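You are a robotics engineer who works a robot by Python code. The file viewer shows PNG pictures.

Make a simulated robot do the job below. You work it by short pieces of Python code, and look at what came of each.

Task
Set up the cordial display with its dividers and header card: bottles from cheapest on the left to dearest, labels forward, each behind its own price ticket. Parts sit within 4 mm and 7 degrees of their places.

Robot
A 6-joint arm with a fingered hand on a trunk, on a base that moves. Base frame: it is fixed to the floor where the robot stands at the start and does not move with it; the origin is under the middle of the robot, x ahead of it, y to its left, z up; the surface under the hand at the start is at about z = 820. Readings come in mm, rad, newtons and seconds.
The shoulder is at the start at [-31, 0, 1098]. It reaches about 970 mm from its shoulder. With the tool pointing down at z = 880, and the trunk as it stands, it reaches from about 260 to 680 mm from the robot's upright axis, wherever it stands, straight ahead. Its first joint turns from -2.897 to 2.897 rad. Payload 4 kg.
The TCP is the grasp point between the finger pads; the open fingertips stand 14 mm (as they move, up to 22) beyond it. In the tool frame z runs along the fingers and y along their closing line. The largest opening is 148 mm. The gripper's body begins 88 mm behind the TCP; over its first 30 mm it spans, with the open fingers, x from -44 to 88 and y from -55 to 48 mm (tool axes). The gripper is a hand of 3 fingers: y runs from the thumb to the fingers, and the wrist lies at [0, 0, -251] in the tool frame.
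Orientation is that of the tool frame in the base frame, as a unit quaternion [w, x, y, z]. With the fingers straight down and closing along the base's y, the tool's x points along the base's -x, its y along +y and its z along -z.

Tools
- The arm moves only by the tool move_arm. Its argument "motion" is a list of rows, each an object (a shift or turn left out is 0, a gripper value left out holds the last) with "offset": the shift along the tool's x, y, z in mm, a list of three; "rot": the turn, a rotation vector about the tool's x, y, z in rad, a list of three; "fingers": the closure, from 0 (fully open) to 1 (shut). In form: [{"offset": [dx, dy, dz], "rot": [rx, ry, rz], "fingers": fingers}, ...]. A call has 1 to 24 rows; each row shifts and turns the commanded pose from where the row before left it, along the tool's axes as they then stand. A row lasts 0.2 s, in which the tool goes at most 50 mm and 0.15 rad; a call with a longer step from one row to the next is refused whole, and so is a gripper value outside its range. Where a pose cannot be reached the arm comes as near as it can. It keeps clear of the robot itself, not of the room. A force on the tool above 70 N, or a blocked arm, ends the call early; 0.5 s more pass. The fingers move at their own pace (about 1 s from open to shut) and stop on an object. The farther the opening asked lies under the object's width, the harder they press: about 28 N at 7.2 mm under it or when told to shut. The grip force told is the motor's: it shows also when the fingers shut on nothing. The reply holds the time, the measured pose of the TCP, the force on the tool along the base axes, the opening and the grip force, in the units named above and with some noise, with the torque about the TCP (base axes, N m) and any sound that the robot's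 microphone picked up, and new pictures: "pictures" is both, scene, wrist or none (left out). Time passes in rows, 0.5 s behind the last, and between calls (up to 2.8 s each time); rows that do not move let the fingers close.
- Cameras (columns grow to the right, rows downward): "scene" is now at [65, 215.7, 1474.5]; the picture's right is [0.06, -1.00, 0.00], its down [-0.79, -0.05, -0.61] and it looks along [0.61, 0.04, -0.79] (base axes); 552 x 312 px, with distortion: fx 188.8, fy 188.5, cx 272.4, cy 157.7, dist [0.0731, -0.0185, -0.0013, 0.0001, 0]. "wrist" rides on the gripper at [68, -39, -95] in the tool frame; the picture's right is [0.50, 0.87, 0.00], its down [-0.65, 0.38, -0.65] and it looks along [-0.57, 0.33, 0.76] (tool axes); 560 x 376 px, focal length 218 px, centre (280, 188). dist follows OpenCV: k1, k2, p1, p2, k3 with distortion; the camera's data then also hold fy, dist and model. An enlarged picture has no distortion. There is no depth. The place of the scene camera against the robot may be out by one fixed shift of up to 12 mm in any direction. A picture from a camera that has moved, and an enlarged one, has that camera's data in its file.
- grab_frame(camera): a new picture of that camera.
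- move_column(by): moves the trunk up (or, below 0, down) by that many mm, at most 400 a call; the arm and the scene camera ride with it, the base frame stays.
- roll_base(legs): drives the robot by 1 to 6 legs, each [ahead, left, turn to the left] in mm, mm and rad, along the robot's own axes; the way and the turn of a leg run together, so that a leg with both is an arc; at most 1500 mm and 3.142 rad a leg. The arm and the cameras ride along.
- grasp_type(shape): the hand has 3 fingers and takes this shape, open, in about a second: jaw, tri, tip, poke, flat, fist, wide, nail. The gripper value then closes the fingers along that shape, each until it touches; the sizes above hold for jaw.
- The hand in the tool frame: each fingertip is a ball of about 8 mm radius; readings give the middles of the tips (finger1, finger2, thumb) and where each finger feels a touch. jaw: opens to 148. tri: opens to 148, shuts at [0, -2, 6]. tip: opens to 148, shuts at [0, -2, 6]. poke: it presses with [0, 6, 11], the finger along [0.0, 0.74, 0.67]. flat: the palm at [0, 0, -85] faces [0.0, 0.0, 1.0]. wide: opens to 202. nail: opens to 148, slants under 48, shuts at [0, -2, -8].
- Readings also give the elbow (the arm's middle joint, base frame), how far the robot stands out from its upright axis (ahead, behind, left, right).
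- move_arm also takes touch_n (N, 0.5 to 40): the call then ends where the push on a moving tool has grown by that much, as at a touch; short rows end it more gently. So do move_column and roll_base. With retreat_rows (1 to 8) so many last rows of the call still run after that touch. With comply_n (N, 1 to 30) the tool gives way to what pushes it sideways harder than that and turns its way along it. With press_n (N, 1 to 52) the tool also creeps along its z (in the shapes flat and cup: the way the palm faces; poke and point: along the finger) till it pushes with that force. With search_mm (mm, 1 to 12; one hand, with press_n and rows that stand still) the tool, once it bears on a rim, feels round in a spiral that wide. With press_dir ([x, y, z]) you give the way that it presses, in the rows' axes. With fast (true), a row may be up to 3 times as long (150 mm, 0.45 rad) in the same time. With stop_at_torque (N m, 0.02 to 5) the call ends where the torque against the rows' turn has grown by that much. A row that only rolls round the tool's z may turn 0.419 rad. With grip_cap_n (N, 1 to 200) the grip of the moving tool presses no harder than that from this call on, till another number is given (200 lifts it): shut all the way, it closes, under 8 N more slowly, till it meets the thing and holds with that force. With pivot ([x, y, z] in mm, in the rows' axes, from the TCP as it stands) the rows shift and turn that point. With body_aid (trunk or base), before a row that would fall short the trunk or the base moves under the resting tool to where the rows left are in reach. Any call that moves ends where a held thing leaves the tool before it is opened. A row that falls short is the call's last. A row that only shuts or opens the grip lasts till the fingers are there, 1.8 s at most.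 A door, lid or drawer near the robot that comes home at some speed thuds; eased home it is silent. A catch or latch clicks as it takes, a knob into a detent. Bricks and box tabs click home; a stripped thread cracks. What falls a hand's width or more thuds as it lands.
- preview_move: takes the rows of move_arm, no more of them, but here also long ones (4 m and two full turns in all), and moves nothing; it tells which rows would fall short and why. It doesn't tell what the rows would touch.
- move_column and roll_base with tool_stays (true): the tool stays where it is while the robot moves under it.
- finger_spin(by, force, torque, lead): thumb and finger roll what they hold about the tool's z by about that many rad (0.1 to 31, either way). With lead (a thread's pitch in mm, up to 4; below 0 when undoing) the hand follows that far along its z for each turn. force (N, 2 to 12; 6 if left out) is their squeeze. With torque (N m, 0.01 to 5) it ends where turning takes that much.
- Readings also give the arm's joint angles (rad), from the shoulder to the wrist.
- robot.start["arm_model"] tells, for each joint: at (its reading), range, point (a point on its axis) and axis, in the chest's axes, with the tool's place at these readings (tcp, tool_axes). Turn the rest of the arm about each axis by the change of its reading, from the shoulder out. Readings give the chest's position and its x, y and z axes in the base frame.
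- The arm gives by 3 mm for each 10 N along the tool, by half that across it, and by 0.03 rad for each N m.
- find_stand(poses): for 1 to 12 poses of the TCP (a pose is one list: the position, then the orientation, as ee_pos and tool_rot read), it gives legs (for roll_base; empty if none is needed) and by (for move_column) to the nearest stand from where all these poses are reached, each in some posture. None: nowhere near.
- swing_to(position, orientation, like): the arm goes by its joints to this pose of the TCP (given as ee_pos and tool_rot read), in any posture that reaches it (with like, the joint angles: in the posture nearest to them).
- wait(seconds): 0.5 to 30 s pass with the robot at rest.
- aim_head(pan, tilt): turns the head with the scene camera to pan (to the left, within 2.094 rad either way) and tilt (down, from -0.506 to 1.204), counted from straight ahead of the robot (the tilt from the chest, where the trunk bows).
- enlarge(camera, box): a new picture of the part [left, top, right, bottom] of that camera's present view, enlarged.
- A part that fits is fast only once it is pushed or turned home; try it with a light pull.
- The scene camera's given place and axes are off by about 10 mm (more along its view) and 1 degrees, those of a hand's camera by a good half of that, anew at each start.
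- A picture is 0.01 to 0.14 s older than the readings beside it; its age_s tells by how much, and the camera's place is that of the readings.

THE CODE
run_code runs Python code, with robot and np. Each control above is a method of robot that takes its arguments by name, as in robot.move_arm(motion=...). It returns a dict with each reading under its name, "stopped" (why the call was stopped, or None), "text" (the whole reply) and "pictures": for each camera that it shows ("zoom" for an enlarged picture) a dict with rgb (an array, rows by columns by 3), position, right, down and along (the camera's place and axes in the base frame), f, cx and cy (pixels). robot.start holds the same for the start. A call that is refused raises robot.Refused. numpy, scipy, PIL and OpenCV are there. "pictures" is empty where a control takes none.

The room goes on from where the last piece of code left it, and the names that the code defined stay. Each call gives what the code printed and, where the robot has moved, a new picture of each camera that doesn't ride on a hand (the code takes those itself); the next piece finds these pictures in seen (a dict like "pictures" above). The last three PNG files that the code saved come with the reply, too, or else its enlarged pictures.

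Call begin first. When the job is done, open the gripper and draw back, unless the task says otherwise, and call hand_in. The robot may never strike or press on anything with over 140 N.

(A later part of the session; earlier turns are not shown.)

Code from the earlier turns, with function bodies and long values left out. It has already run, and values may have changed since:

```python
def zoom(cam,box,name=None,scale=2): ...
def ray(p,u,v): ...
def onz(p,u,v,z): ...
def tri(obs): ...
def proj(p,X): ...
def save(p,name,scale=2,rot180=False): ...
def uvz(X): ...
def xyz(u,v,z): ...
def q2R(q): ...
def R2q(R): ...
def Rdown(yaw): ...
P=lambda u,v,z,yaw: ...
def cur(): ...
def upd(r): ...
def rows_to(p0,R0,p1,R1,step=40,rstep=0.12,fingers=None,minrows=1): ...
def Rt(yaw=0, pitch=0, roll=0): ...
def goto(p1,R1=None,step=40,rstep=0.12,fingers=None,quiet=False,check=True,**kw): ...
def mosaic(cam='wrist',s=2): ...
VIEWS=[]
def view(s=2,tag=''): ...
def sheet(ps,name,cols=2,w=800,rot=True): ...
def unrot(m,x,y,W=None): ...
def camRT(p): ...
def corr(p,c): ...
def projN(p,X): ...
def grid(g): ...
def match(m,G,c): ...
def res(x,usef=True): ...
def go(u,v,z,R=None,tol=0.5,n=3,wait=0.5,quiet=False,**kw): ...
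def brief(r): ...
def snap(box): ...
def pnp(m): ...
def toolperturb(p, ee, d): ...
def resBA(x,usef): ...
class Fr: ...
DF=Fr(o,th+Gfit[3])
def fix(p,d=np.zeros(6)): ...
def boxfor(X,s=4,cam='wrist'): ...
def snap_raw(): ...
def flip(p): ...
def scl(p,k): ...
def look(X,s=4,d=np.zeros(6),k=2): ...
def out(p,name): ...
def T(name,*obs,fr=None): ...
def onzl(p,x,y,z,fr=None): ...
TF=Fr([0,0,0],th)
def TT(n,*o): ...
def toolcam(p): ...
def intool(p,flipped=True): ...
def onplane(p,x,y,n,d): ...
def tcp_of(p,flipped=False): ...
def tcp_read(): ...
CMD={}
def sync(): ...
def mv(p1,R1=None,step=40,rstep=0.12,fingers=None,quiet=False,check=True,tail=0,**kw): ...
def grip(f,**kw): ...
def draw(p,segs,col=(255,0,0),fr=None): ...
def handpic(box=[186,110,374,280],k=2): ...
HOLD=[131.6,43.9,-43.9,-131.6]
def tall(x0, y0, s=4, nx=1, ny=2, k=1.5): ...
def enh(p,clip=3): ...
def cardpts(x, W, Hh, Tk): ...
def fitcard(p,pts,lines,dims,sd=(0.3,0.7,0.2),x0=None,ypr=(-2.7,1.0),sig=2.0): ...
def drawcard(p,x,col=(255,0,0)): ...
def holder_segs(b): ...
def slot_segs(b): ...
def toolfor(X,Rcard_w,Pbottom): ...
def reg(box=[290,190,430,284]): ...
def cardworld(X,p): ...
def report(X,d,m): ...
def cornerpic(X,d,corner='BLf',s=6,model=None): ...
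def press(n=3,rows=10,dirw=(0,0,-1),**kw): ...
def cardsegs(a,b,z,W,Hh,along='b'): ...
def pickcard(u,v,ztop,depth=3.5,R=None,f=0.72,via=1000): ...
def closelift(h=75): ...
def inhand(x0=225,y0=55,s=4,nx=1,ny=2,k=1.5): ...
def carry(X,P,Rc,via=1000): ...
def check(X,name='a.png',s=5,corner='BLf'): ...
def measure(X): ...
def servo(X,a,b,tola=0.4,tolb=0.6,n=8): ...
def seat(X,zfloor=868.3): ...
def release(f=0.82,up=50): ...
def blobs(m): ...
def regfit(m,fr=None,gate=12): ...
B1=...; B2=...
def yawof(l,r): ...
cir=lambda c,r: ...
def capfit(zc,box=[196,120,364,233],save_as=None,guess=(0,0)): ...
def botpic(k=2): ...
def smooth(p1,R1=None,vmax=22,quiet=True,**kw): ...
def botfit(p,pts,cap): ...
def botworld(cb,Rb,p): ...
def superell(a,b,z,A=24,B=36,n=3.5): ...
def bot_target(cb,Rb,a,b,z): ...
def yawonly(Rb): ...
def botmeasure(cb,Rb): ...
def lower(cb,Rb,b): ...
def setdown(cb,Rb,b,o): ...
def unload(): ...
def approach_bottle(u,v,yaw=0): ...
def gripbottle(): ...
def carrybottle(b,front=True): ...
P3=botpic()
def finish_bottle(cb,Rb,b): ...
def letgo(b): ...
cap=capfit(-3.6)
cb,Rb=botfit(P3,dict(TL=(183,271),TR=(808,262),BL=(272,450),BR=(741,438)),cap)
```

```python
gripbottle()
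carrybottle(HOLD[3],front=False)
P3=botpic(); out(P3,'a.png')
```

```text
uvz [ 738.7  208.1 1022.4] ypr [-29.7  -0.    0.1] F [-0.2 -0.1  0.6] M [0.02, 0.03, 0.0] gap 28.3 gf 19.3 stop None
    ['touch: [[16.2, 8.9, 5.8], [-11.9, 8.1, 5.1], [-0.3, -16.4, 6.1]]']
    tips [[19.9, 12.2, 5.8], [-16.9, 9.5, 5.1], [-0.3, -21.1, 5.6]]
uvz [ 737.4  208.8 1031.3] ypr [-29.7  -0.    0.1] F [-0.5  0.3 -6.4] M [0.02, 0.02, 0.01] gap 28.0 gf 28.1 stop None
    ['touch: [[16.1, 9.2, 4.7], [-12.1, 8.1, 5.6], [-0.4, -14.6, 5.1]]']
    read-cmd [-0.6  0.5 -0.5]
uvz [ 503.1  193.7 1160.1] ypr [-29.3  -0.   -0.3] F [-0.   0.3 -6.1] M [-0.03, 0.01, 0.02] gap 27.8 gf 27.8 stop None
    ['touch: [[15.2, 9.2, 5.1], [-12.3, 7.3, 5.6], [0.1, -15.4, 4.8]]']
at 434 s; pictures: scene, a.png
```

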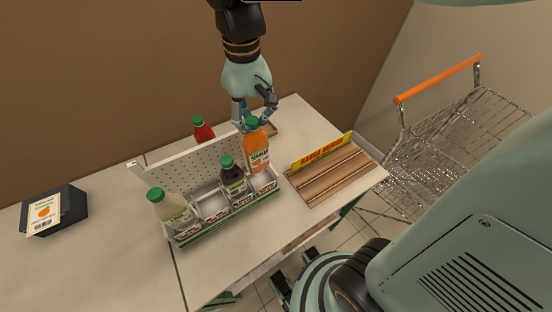

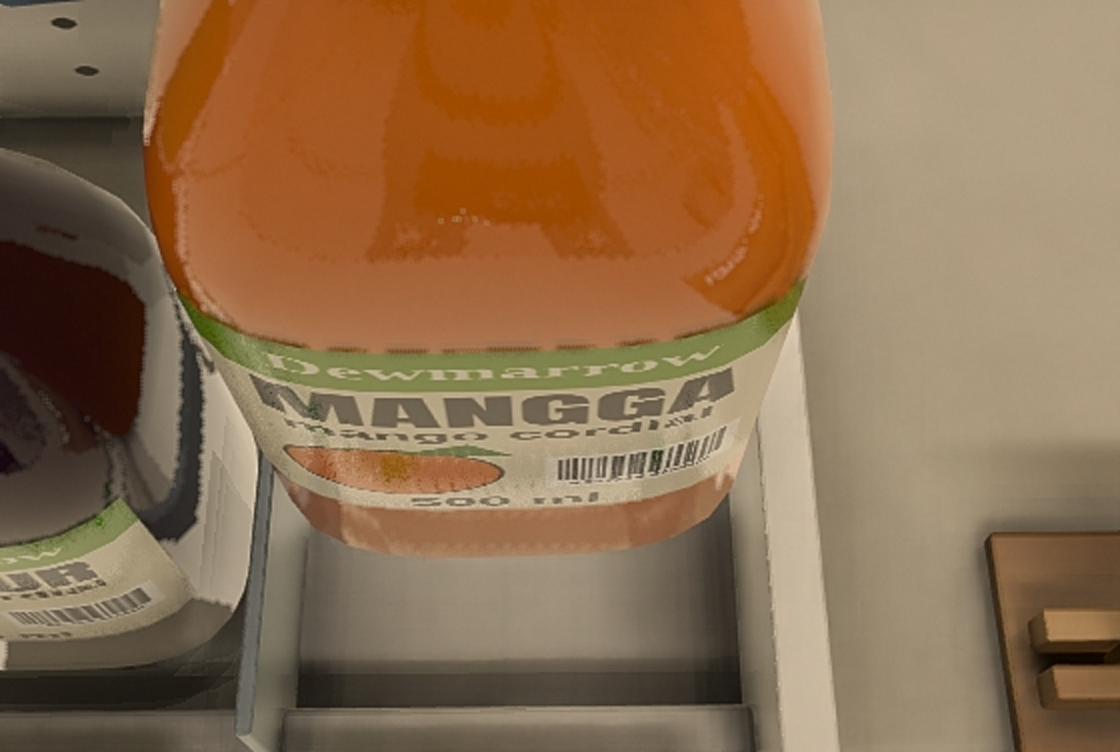

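```python
cap=capfit(-3.6)
cb,Rb=botfit(P3,dict(TL=(180,291),TR=(807,275),BL=(273,464),BR=(741,450)),cap)
if finish_bottle(cb,Rb,HOLD[3]):
    letgo(HOLD[3])
    approach_bottle(739.3,293.5,0)
    out(botpic(),'b.png')
```

```text
cap in tool [ 0.5  1.3 -3.5] med res 0.12
rot [-0.11  0.29  1.02] cap [ 0.71  1.15 -2.8 ] res [ 0.02 -0.57 -0.36 -0.71 -1.04  0.27  1.28  0.37  0.49 -0.44  0.83]
reg [-1.   1.3 -0.1] 30 0.13
cap [ -83.  -130.3 1138.8] bottom [ -84.4 -131.5  938.8] rot [-0.3  0.4  0. ]
uvz [ 503.9  192.3 1076.3] ypr [-30.3   0.1  -0.3] F [-0.9  0.1 -6.8] M [-0.04, 0.02, 0.01] gap 27.1 gf 27.9 stop None
    ['touch: [[15.7, 8.8, 5.3], [-12.9, 7.5, 4.5], [0.0, -16.2, 6.8]]']
    read-cmd [ 0.8  1.  -0.1]
reg [-1.6  0.4 -0.1] 30 0.18
cap [ -82.4 -130.8 1079. ] bottom [ -83.9 -132.   879. ] rot [-0.3  0.4  0. ]
  fz -6.62
  fz -2.33
  fz -0.01
reg [-0.3  0.8 -0.2] 29 0.19
cap [ -83.5 -130.7 1066.5] bottom [ -84.8 -131.8  866.5] rot [-0.3  0.4  0. ]
uvz [ 503.2  193.  1065. ] ypr [-30.3   0.1  -0.2] F [ 0.1  0.2 -0.2] M [0.01, -0.03, 0.0] gap 55.8 gf 0.1 stop None
    tips [[31.4, 17.9, 5.4], [-31.0, 18.1, 6.2], [0.7, -35.5, 6.6]]
uvz [ 504.3  193.1 1108.4] ypr [-30.3   0.1  -0.3] F [0.8 0.3 0.7] M [-0.01, 0.0, -0.03] gap 55.8 gf 0.1 stop None
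    read-cmd [1.3 1.8 1.1]
cap in tool [-1.4 -1.1 25.5] med res 0.12
uvz [ 739.9  292.9 1022.7] ypr [-30.3   0.1  -0.3] F [-0.7 -0.2  0.3] M [0.02, -0.03, -0.01] gap 62.7 gf 0.1 stop None
    read-cmd [-0.1  1.1 -1.1]
cap in tool [-1.2  0.4 -3.3] med res 0.15
cap in tool [ 0.5  0.7 -4. ] med res 0.13
at 454 s; pictures: scene, c.png, a.png, b.png
```

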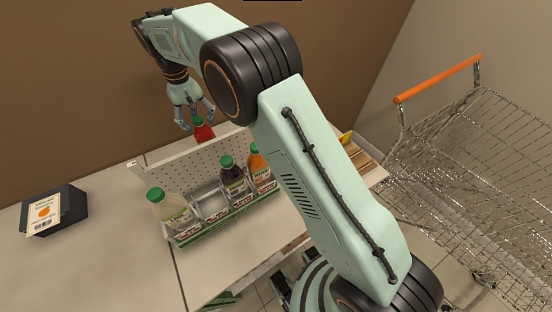

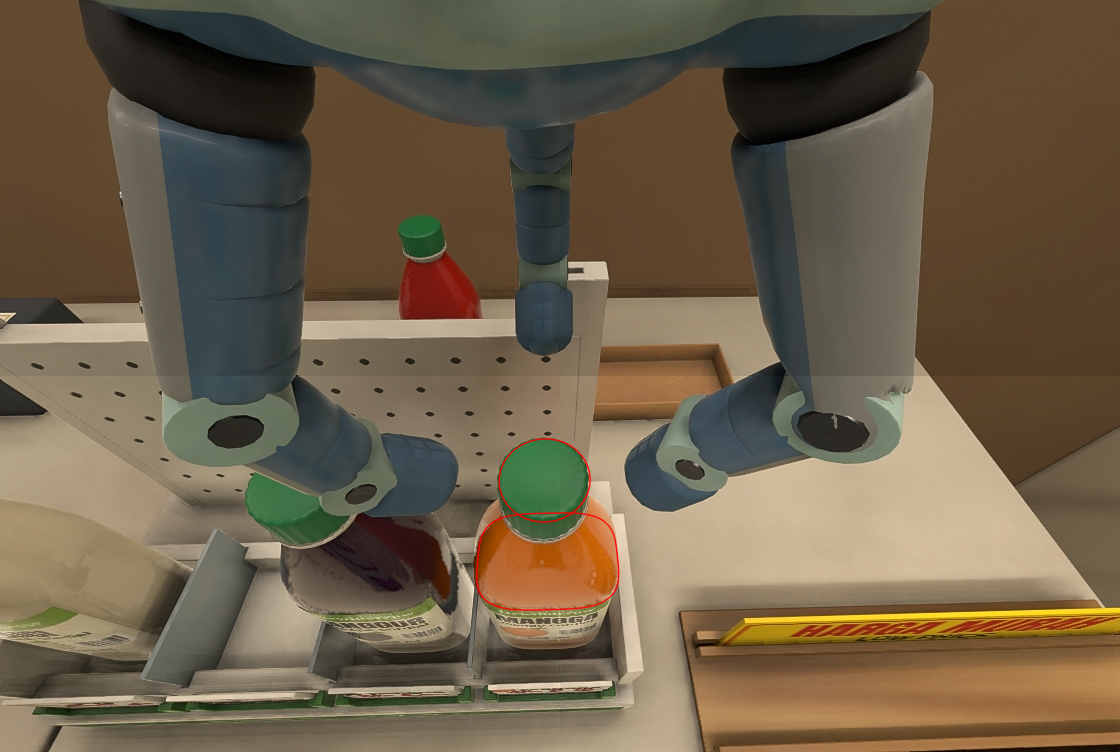

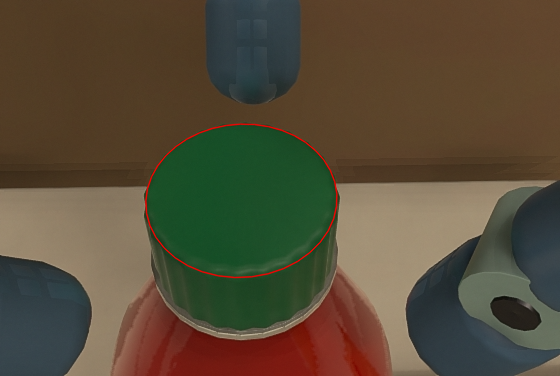

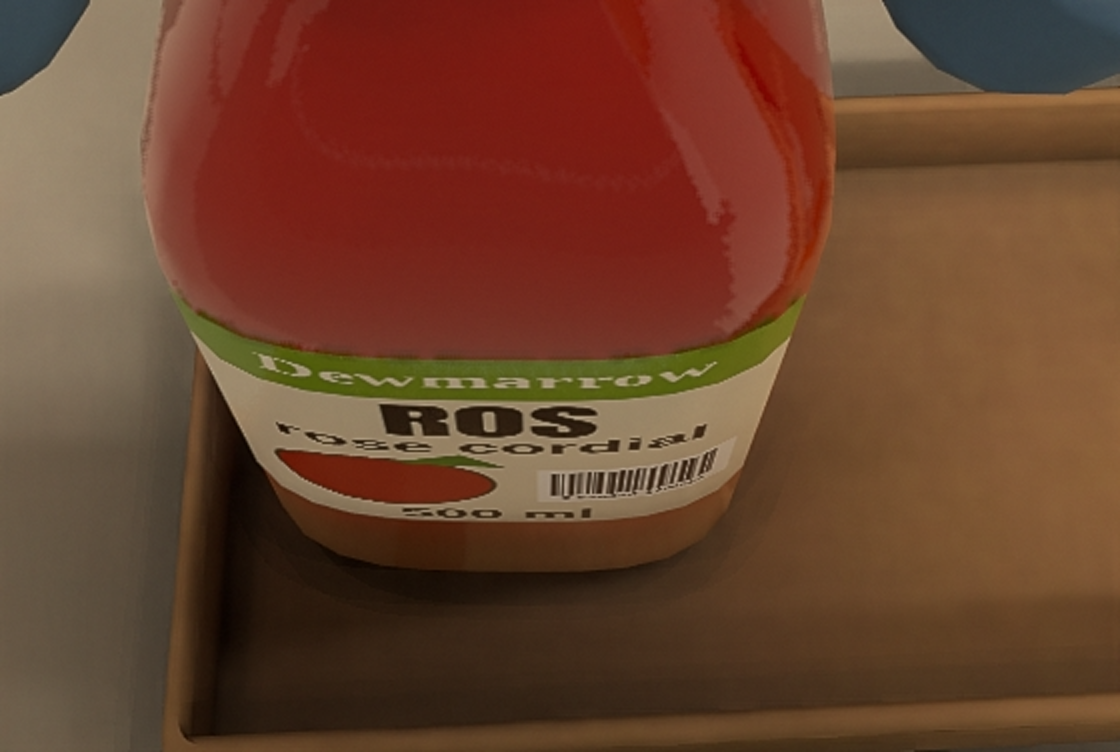

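```python
gripbottle()
q=TF.l(CMD['p'])
smooth(TF.w(q[0],q[1],1085),vmax=12)
smooth(TF.w(725,55,1100),vmax=18)
smooth(TF.w(630,45,1160))
smooth(TF.w(420,70,1165),DF.Rt(-30))
smooth(DF.w(-165,HOLD[1],1165),DF.Rt(-30),quiet=False)
upd(robot.wait(seconds=1))
smooth(DF.w(-83.4,HOLD[1],1160),DF.Rt(-30),vmax=12)
r=upd(robot.wait(seconds=1)); brief(r)
P3=botpic(); out(P3,'a.png')
```

```text
uvz [ 740.6  292.4 1020.9] ypr [-30.3   0.1  -0.3] F [-0.1  0.1  0.2] M [0.01, -0.01, -0.03] gap 27.9 gf 19.7 stop None
    ['touch: [[16.0, 9.1, 6.4], [-11.4, 7.8, 6.5], [0.2, -15.4, 4.4]]']
    tips [[19.9, 11.1, 6.9], [-17.1, 9.7, 6.0], [0.3, -21.3, 5.0]]
uvz [ 742.8  294.3 1030.9] ypr [-30.3   0.1  -0.3] F [-0.   0.  -6.3] M [-0.01, -0.02, 0.01] gap 27.8 gf 27.9 stop None
    ['touch: [[15.8, 9.4, 6.1], [-11.7, 7.9, 4.6], [-0.1, -16.6, 5.3]]']
    read-cmd [ 1.6  2.8 -0.9]
uvz [ 420.   368.8 1166.7] ypr [-29.4   0.1  -0.2] F [-0.1 -0.8 -6.2] M [-0.01, 0.03, 0.02] gap 27.9 gf 27.9 stop None
    ['touch: [[15.4, 8.7, 5.1], [-12.1, 7.8, 6.2], [0.3, -15.8, 4.8]]']
uvz [ 501.5  371.9 1158.2] ypr [-29.4   0.1  -0.2] F [-0.2 -0.2 -6.4] M [-0.02, -0.02, -0.01] gap 27.8 gf 27.6 stop None
    ['touch: [[15.4, 9.2, 4.7], [-12.3, 7.7, 6.4], [0.0, -15.9, 5.4]]']
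at 480 s; pictures: scene, a.png
```

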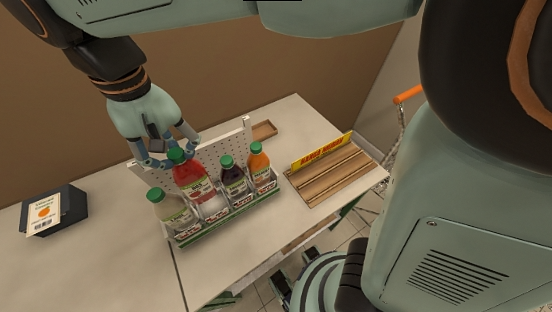

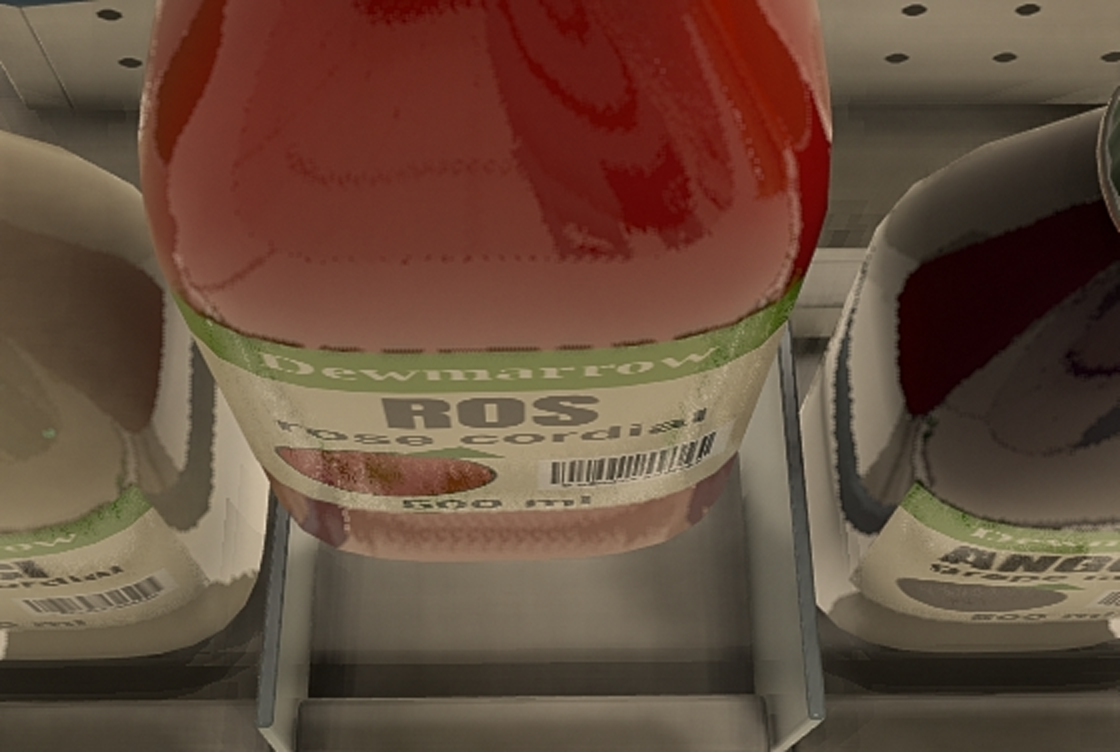

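```python
cap=capfit(-3.8)
cb,Rb=botfit(P3,dict(TL=(173,286),TR=(802,277),BL=(264,464),BR=(735,455)),cap)
if finish_bottle(cb,Rb,HOLD[1]):
    letgo(HOLD[1])
    mv(DF.w(-83,HOLD[1],1160),fingers=0.0,quiet=True)
    mv(DF.w(-30,150,1165),DF.Rt(-30))
    m=view(2,'t'); VIEWS.pop(); d,n,e=regfit(m); print(d[3:],n,e)
    PL1=look(DF.w(7,148,1080),6,d); out(PL1,'a.png')
    mv(DF.w(-30,-150,1165),DF.Rt(-30))
    m=view(2,'t'); VIEWS.pop(); d,n,e=regfit(m); print(d[3:],n,e)
    PR1=look(DF.w(7,-148,1080),6,d); out(PR1,'b.png')
```

```text
cap in tool [ 0.   1.1 -3.9] med res 0.13
rot [0.37 0.56 0.54] cap [ 0.22  0.98 -3.33] res [ 0.31 -0.49 -0.09 -0.61 -1.06  0.19  0.92  0.38  0.54 -0.2   0.68]
reg [-0.9 -1.4 -0.7] 12 0.1
cap [ -83.3   46.  1139.5] bottom [-85.6  46.9 939.5] rot [0.3 0.7 0.1]
uvz [ 501.3  367.5 1075.6] ypr [-29.7   0.   -0.1] F [ 0.1 -0.7 -6.3] M [-0.03, -0.02, 0.03] gap 27.9 gf 28.1 stop None
    ['touch: [[16.2, 9.0, 6.6], [-11.9, 8.3, 6.0], [-0.3, -15.5, 5.1]]']
    read-cmd [-0.1  2.1  0.5]
reg [-1.   0.8 -0.6] 22 0.19
cap [ -82.7   42.7 1079. ] bottom [-85.   43.6 879. ] rot [0.3 0.6 0. ]
reg [-0.6 -0.1 -0.1] 21 0.17
cap [ -81.5   43.9 1078.6] bottom [-83.8  44.8 878.6] rot [0.2 0.7 0. ]
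  fz -5.17
  fz -3.61
  fz -0.6
reg [-1.3  0.2  0.2] 24 0.17
cap [ -79.4   44.1 1066.3] bottom [-81.7  45.  866.3] rot [0.3 0.7 0. ]
uvz [ 504.3  368.6 1062.6] ypr [-29.7   0.   -0.1] F [0.2 0.2 0.2] M [-0.02, 0.01, -0.02] gap 55.9 gf 0.1 stop None
    tips [[30.5, 18.0, 5.8], [-31.6, 18.7, 6.0], [-0.3, -34.5, 5.4]]
uvz [ 502.7  367.8 1105. ] ypr [-29.7   0.   -0. ] F [-0.   0.4  0.1] M [0.02, -0.02, -0.01] gap 56.2 gf 0.0 stop None
    read-cmd [-0.2  2.1 -1.1]
uvz [ 556.6  476.4 1163.1] ypr [-29.3   0.   -0. ] F [-0.7 -0.1 -0.5] M [-0.02, 0.0, 0.0] gap 147.6 gf 0.1 stop None
    read-cmd [ 3.9  0.8 -1.9]
[-0.9 -0.1 -1.1] 57 0.14375149940677726
uvz [ 555.3  177.3 1162.4] ypr [-29.3  -0.    0.4] F [0.1 0.3 0.4] M [-0.03, 0.03, -0.02] gap 147.6 gf 0.0 stop None
    read-cmd [-1.   1.6 -2.6]
[-1.7  0.6  0.1] 59 0.12970774169526092
at 499 s; pictures: scene, c.png, a.png, b.png
```

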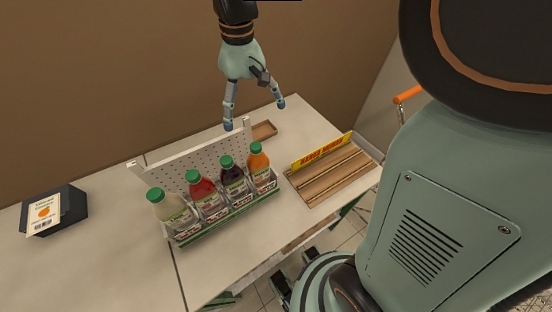

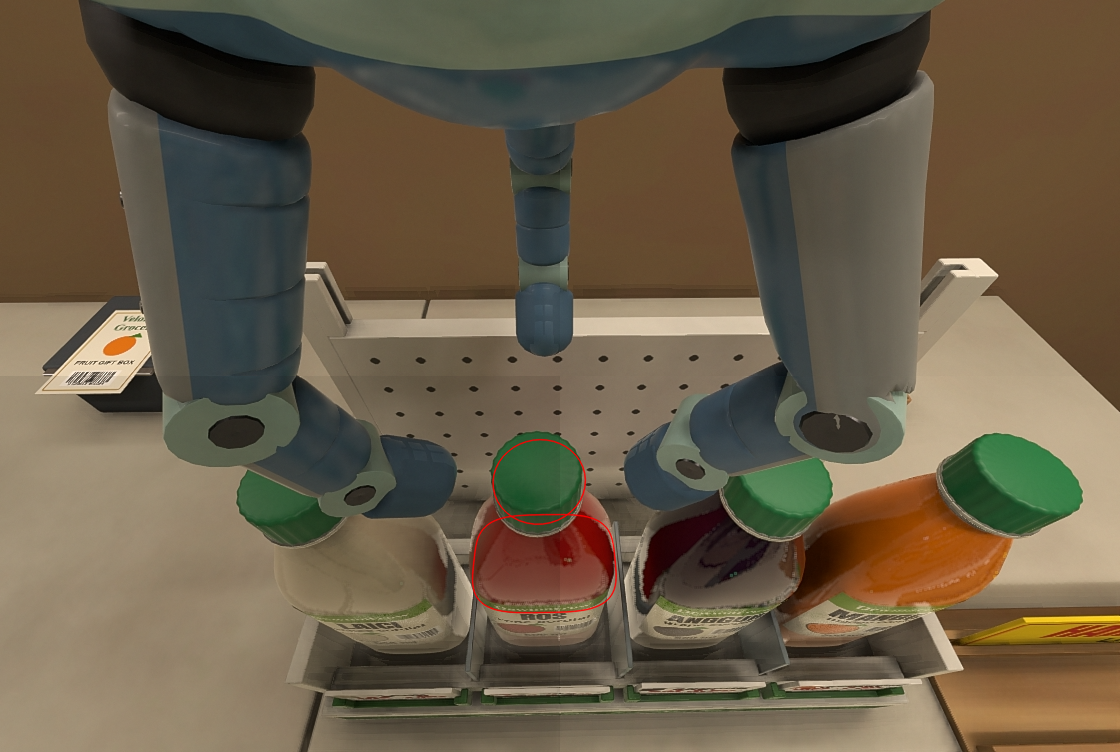

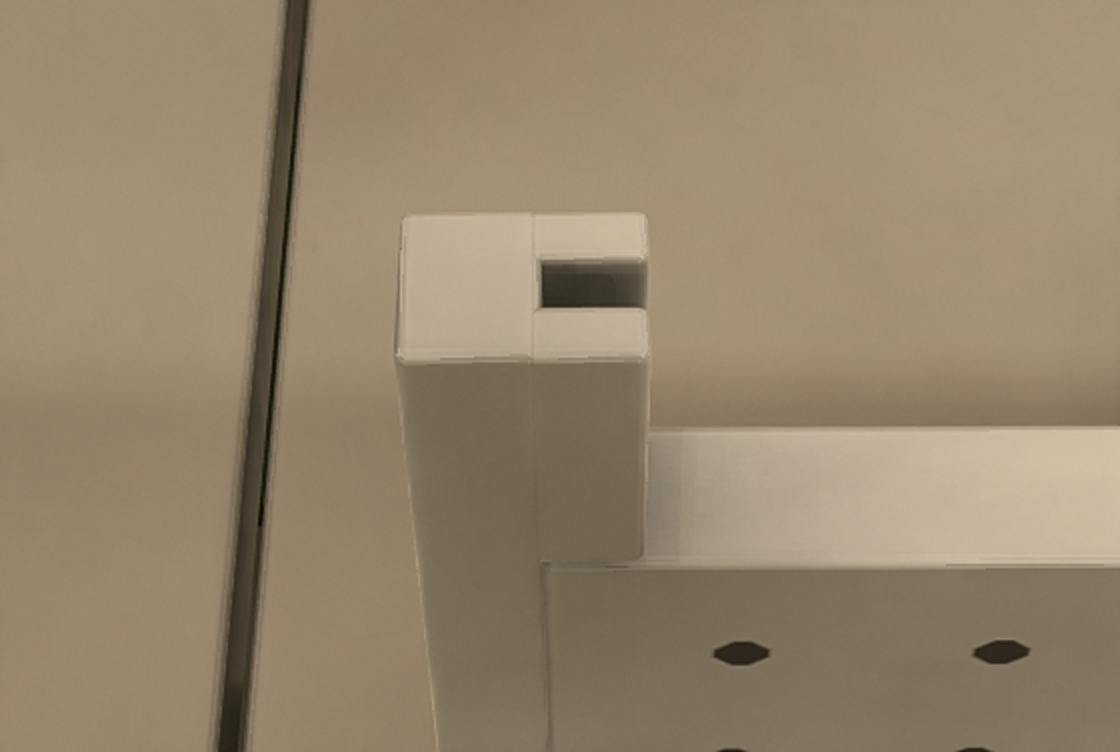

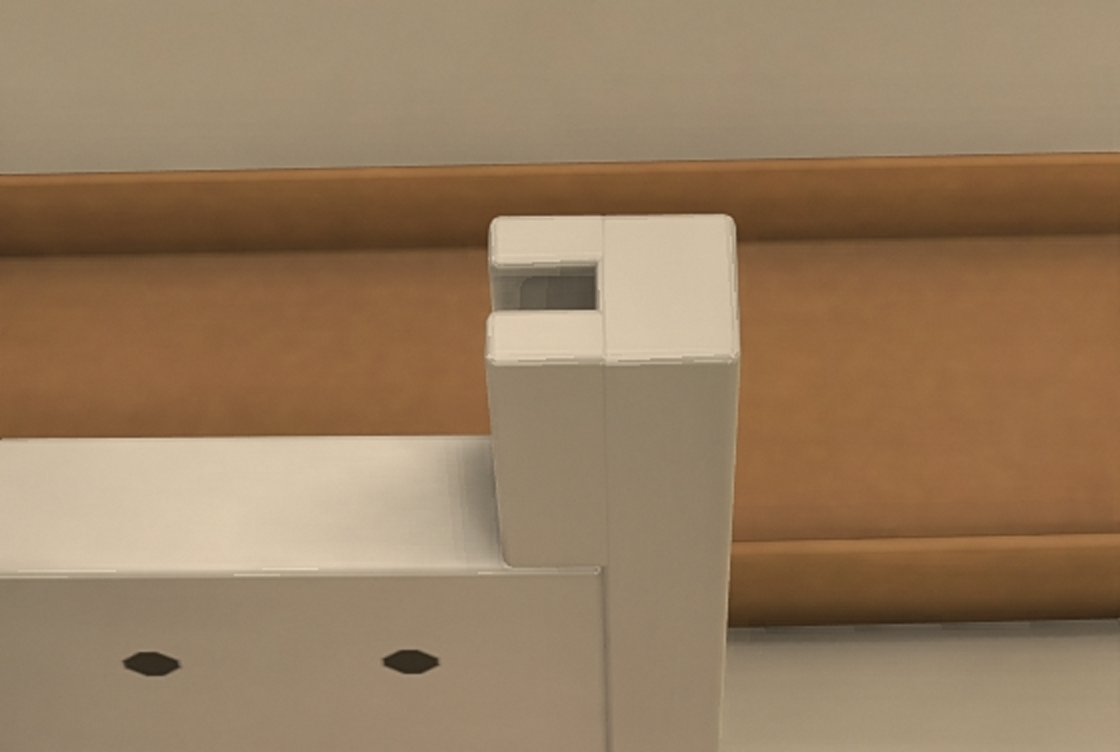

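```python
ZP=1090.7
for nm,p,pts in (('L',PL1,[(540,258),(540,308),(647,257),(648,308),(400,213),(396,361)]),('R',PR1,[(597,261),(597,311),(490,263),(488,312),(736,214),(740,361)])):
    print(nm,[onzl(p,*q,ZP) for q in pts])
T('R groove end back',(PR1,597,261),(B1,889,537)); T('R post FR',(PR1,740,361),(B1,915,549),(B2,531,385))
print('board top front',DF.l(onplane(PL1,800,568,DF.R[:,0],DF.o@DF.R[:,0]+0.5)),DF.l(onplane(PR1,300,573,DF.R[:,0],DF.o@DF.R[:,0]+0.5)))
def capworld(b,z=1105):
    mv(DF.w(-83.4,b,z),DF.Rt(-30),fingers=0.58,step=25,quiet=True)
    m=view(2,'t'); VIEWS.pop(); d,n,e=regfit(m); t,R=tcp_of(fix(m,d))
    x=capfit(t[2]-1066.7,[196,85,364,198],'a.png'); c=DF.l(t+R@x); print('cap world',c,n,round(e,2)); return c,m,d
mv(DF.w(-83.4,HOLD[1],1165),quiet=True)
c,m,d=capworld(HOLD[1])
PB=look(DF.w(-100,HOLD[1],940),4,d); out(draw(PB,[superell(-83.4,HOLD[1],1066.7-88.3),superell(-83.4,HOLD[1],1066.7-162.5)],fr=DF),'b.png')
```

```text
L [array([   9.7,  149.9, 1090.7]), array([   5.1,  149.9, 1090.7]), array([   9.8,  141.5, 1090.7]), array([   5.1,  141.5, 1090.7]), array([  14. ,  161.2, 1090.7]), array([   0.4,  160.9, 1090.7])]
R [array([   9.7, -149.9, 1090.7]), array([   5.1, -149.9, 1090.7]), array([   9.6, -141.4, 1090.7]), array([   5.1, -141.4, 1090.7]), array([  14.2, -161.1, 1090.7]), array([   0.4, -161. , 1090.7])]
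R groove end back [  10.3 -149.9 1090. ] [0.0, 0.0]
R post FR [   0.9 -160.7 1090.9] [0.6, 0.6, 0.1]
board top front [   0.5  127.7 1055.4] [   0.5 -123.5 1056.1]
cap in tool [-3.1  0.7 40.3] med res 0.12
cap world [ -78.9   45.  1066.5] 55 0.15
at 502 s; pictures: scene, a.png, b.png
```

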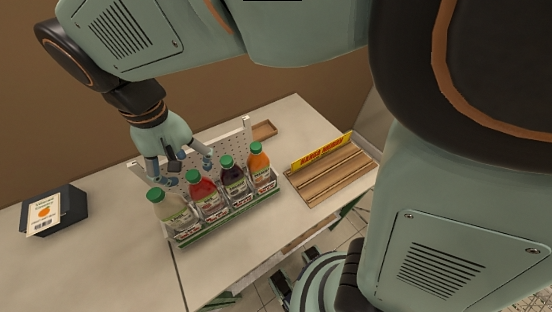

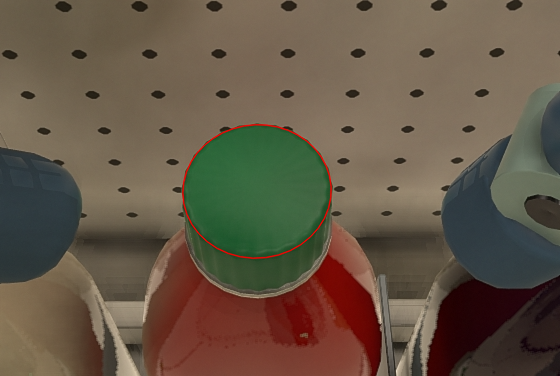

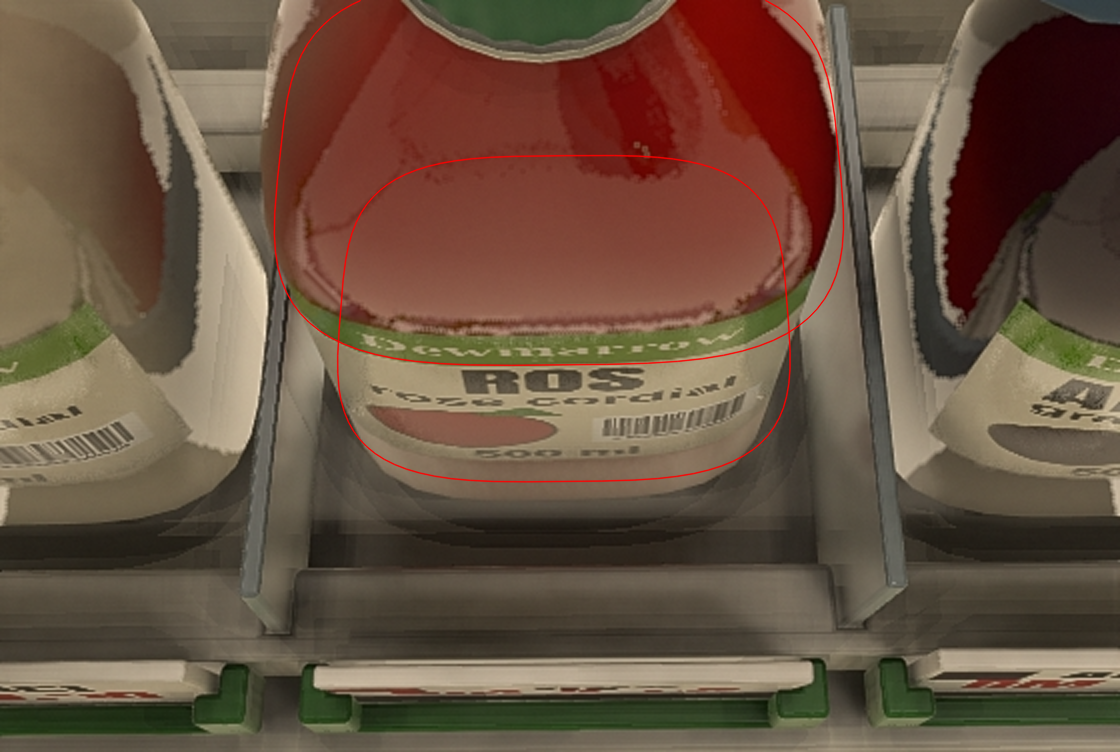

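```python
def capnow(zc):
    m=view(2,'t'); VIEWS.pop(); d,n,e=regfit(m); t,R=tcp_of(fix(m,d))
    x=capfit(zc); c=DF.l(t+R@x); print('   cap world',c,n,round(e,2)); return c
def regrip(c,b):
    p=CMD['p']+DF.R@np.array([c[0]+83.4,c[1]-b,0]); mv(p,quiet=True)
    p=p.copy(); p[2]=1063.5
    r=mv(p,step=8,touch_n=4); assert not r['stopped']
    x=capfit(-3.6)
    if np.hypot(x[0],x[1])>1.3:
        mv(CMD['p']+CMD['R']@np.array([x[0],x[1],0]),quiet=True); x=capfit(-3.6)
    upd(robot.move_arm(motion=[{'fingers':0.68}])); grip(1.0); upd(robot.wait(seconds=0.8))
    r=mv(CMD['p']+[0,0,5],step=1.5,tail=4)
def recentre(b):
    for i in range(5):
        c=capnow(-3.6); e=np.array([-83.4-c[0],b-c[1],0])
        if np.abs(e).max()<0.7: break
        mv(CMD['p']+DF.R@e*(1 if i==0 else 0.8),step=1.5,quiet=True,tail=3)
    return c
regrip(c,HOLD[1])
c=recentre(HOLD[1])
# keep the place sideways: creep straight down
r=press(1.5,10)
c=capnow(-3.6)
```

```text
uvz [ 505.3  372.3 1064.2] ypr [-29.3   0.   -0.1] F [-0.4  0.3  0.4] M [-0.02, -0.05, 0.0] gap 63.0 gf 0.1 stop None
    read-cmd [0.3 2.3 0.7]
cap in tool [-1.5 -1.4 -3.6] med res 0.12
cap in tool [-0.4 -0.3 -3.5] med res 0.12
uvz [ 505.1  370.6 1063.9] ypr [-29.3   0.   -0. ] F [-0.1  0.   0.3] M [-0.01, -0.01, 0.01] gap 29.9 gf 19.7 stop None
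    ['touch: [[14.6, 8.5, 6.3], [-11.9, 7.8, 5.7], [0.6, -16.9, 5.0]]']
    tips [[20.8, 11.8, 6.4], [-17.3, 9.9, 5.4], [0.1, -23.8, 5.7]]
uvz [ 506.   369.1 1065.4] ypr [-29.3   0.1   0. ] F [ 0.1  0.1 -6.2] M [-0.03, 0.03, 0.01] gap 28.9 gf 28.0 stop None
    ['touch: [[13.7, 8.8, 4.7], [-13.4, 6.8, 4.5], [-0.3, -16.6, 4.6]]']
    read-cmd [ 0.4  1.  -3.1]
cap in tool [-1.  -0.  -3.6] med res 0.15
   cap world [ -77.4   44.  1069.4] 24 0.2
cap in tool [-0.9 -0.  -3.6] med res 0.13
   cap world [ -82.7   44.7 1072.6] 22 0.16
cap in tool [-0.9 -0.  -3.6] med res 0.14
   cap world [ -82.9   43.9 1072.6] 23 0.2
uvz [ 499.9  369.8 1064.1] ypr [-29.3   0.1   0. ] F [-0.   0.  -6.3] M [-0.04, 0.0, 0.02] gap 28.9 gf 28.2 stop None
    ['touch: [[15.0, 8.9, 5.7], [-12.6, 7.1, 5.0], [0.2, -16.5, 4.8]]']
cap in tool [-0.9 -0.1 -3.6] med res 0.15
   cap world [ -83.4   44.  1067.7] 23 0.17
at 515 s; pictures: scene, 1249_zoom.png, 1250_zoom.png, 1251_zoom.png
```

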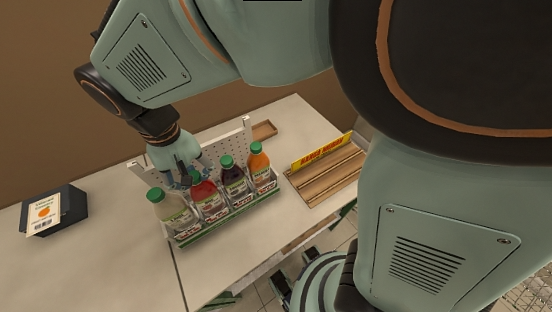

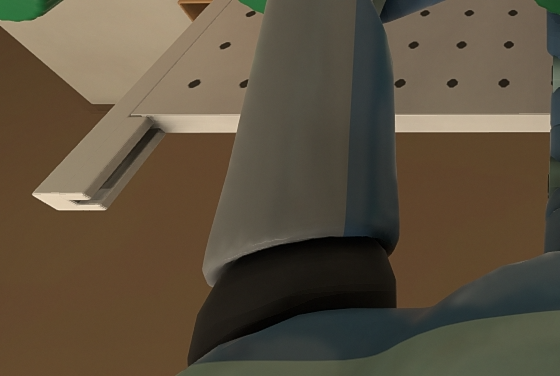

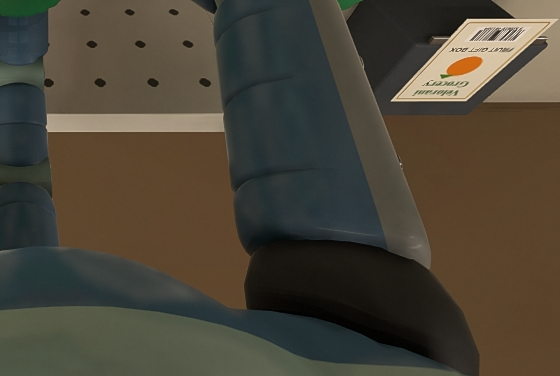

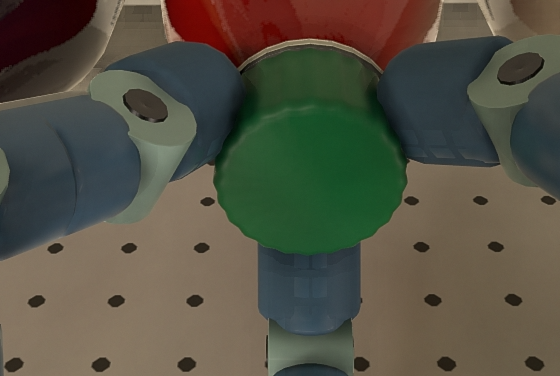

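```python
r=press(5,8)
if r['mean force'][2]<-4: r=press(5,6)
c=capnow(-3.6)
upd(robot.move_arm(motion=[{'fingers':0.72}])); grip(0.6)
mv(CMD['p']+[0,0,45],step=10,quiet=True)
ps=[]
for b in HOLD:
    c,m,d=capworld(b,1108)
    PB=look(DF.w(-100,b,940),4,d,k=1.5); ps.append(draw(PB,[superell(-83.4,b,1066.7-88.3),superell(-83.4,b,1066.7-162.5)],fr=DF))
sheet(ps,'b.png',rot=False)
```

```text
uvz [ 498.9  369.8 1062.7] ypr [-29.3   0.   -0. ] F [ 0.4 -0.1 -1.5] M [0.01, -0.01, 0.0] gap 28.8 gf 27.8 stop None
    ['touch: [[14.2, 8.2, 4.6], [-13.7, 6.0, 4.6], [-0.4, -16.9, 5.2]]']
cap in tool [-1.1  0.3 -3.6] med res 0.13
   cap world [ -83.2   44.2 1066.8] 25 0.22
uvz [ 499.1  369.9 1062.8] ypr [-29.4  -0.    0.1] F [-0.2 -0.1 -0.2] M [0.01, -0.01, 0.02] gap 59.3 gf 0.0 stop None
    tips [[31.9, 19.2, 6.6], [-32.9, 19.0, 6.0], [-0.4, -37.4, 5.8]]
cap in tool [ 1.   1.3 37.7] med res 0.13
cap world [ -81.9  132.1 1066.7] 34 0.15
cap in tool [ 0.6  1.2 38.3] med res 0.11
cap world [ -83.2   43.8 1066.6] 39 0.15
cap in tool [-0.3  2.4 39.1] med res 0.14
cap world [ -82.   -43.3 1066.7] 44 0.16
cap in tool [ 0.4  1.1 39.9] med res 0.14
cap world [ -82.4 -130.8 1066.6] 35 0.2
at 526 s; pictures: scene, a.png, b.png
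```

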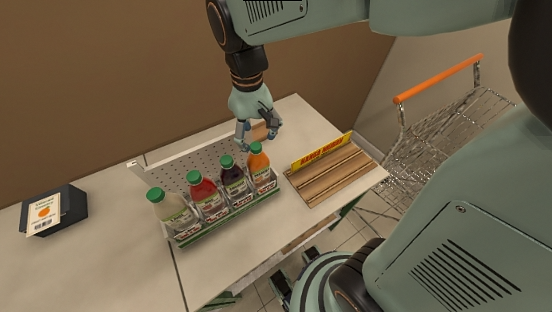

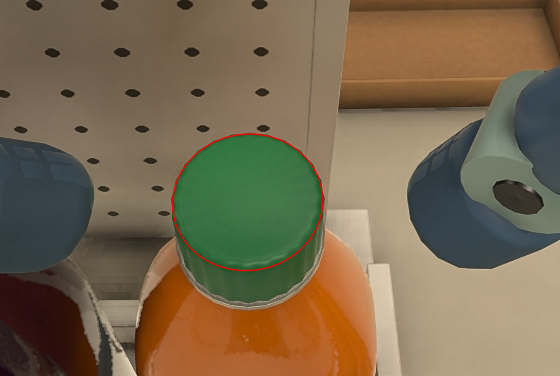

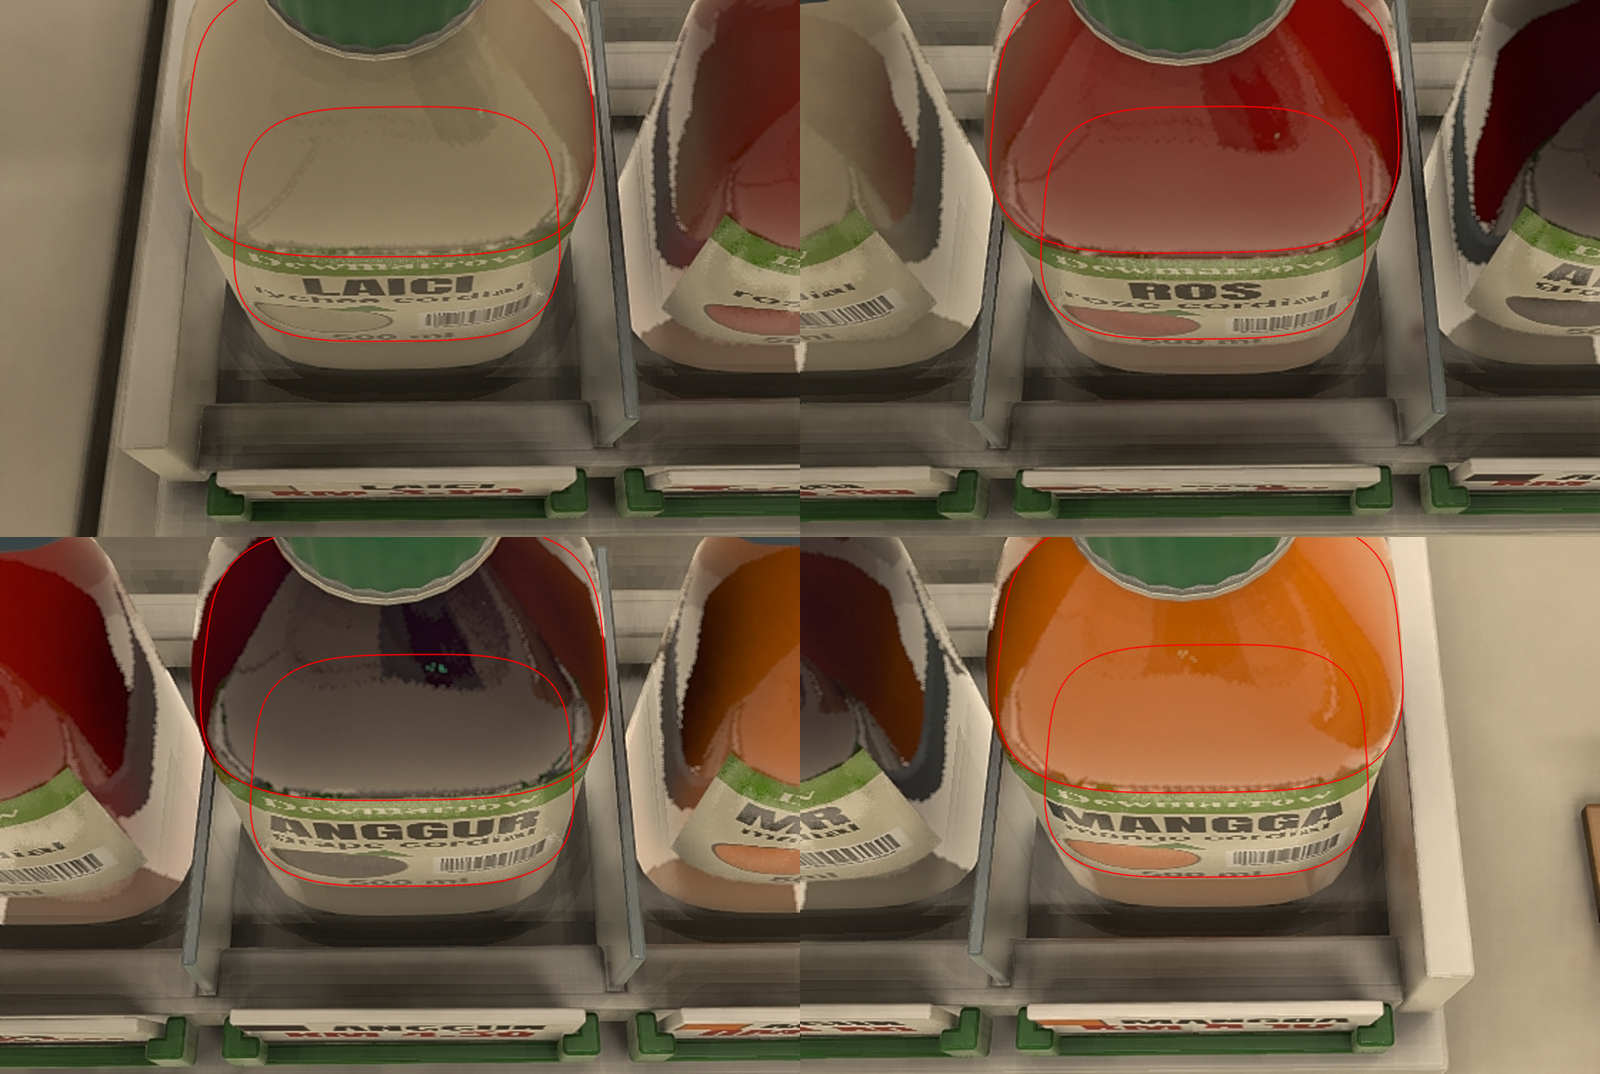

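```python
mv(DF.w(-83.4,HOLD[3],1150),quiet=True)
mv(TF.w(480,-80,1150),quiet=True)
mv(TF.w(420,-80,1010),DF.Rt(-30),fingers=0.0,quiet=True)
HA=look(TF.w(487,70,880),5); HB_=look(TF.w(489,-228,880),5)
m=view(2,'h'); VIEWS.pop(); out(flip(m),'c.png')
out(HA,'a.png'); out(HB_,'b.png')
```

```text
at 530 s; pictures: scene, c.png, a.png, b.png
```

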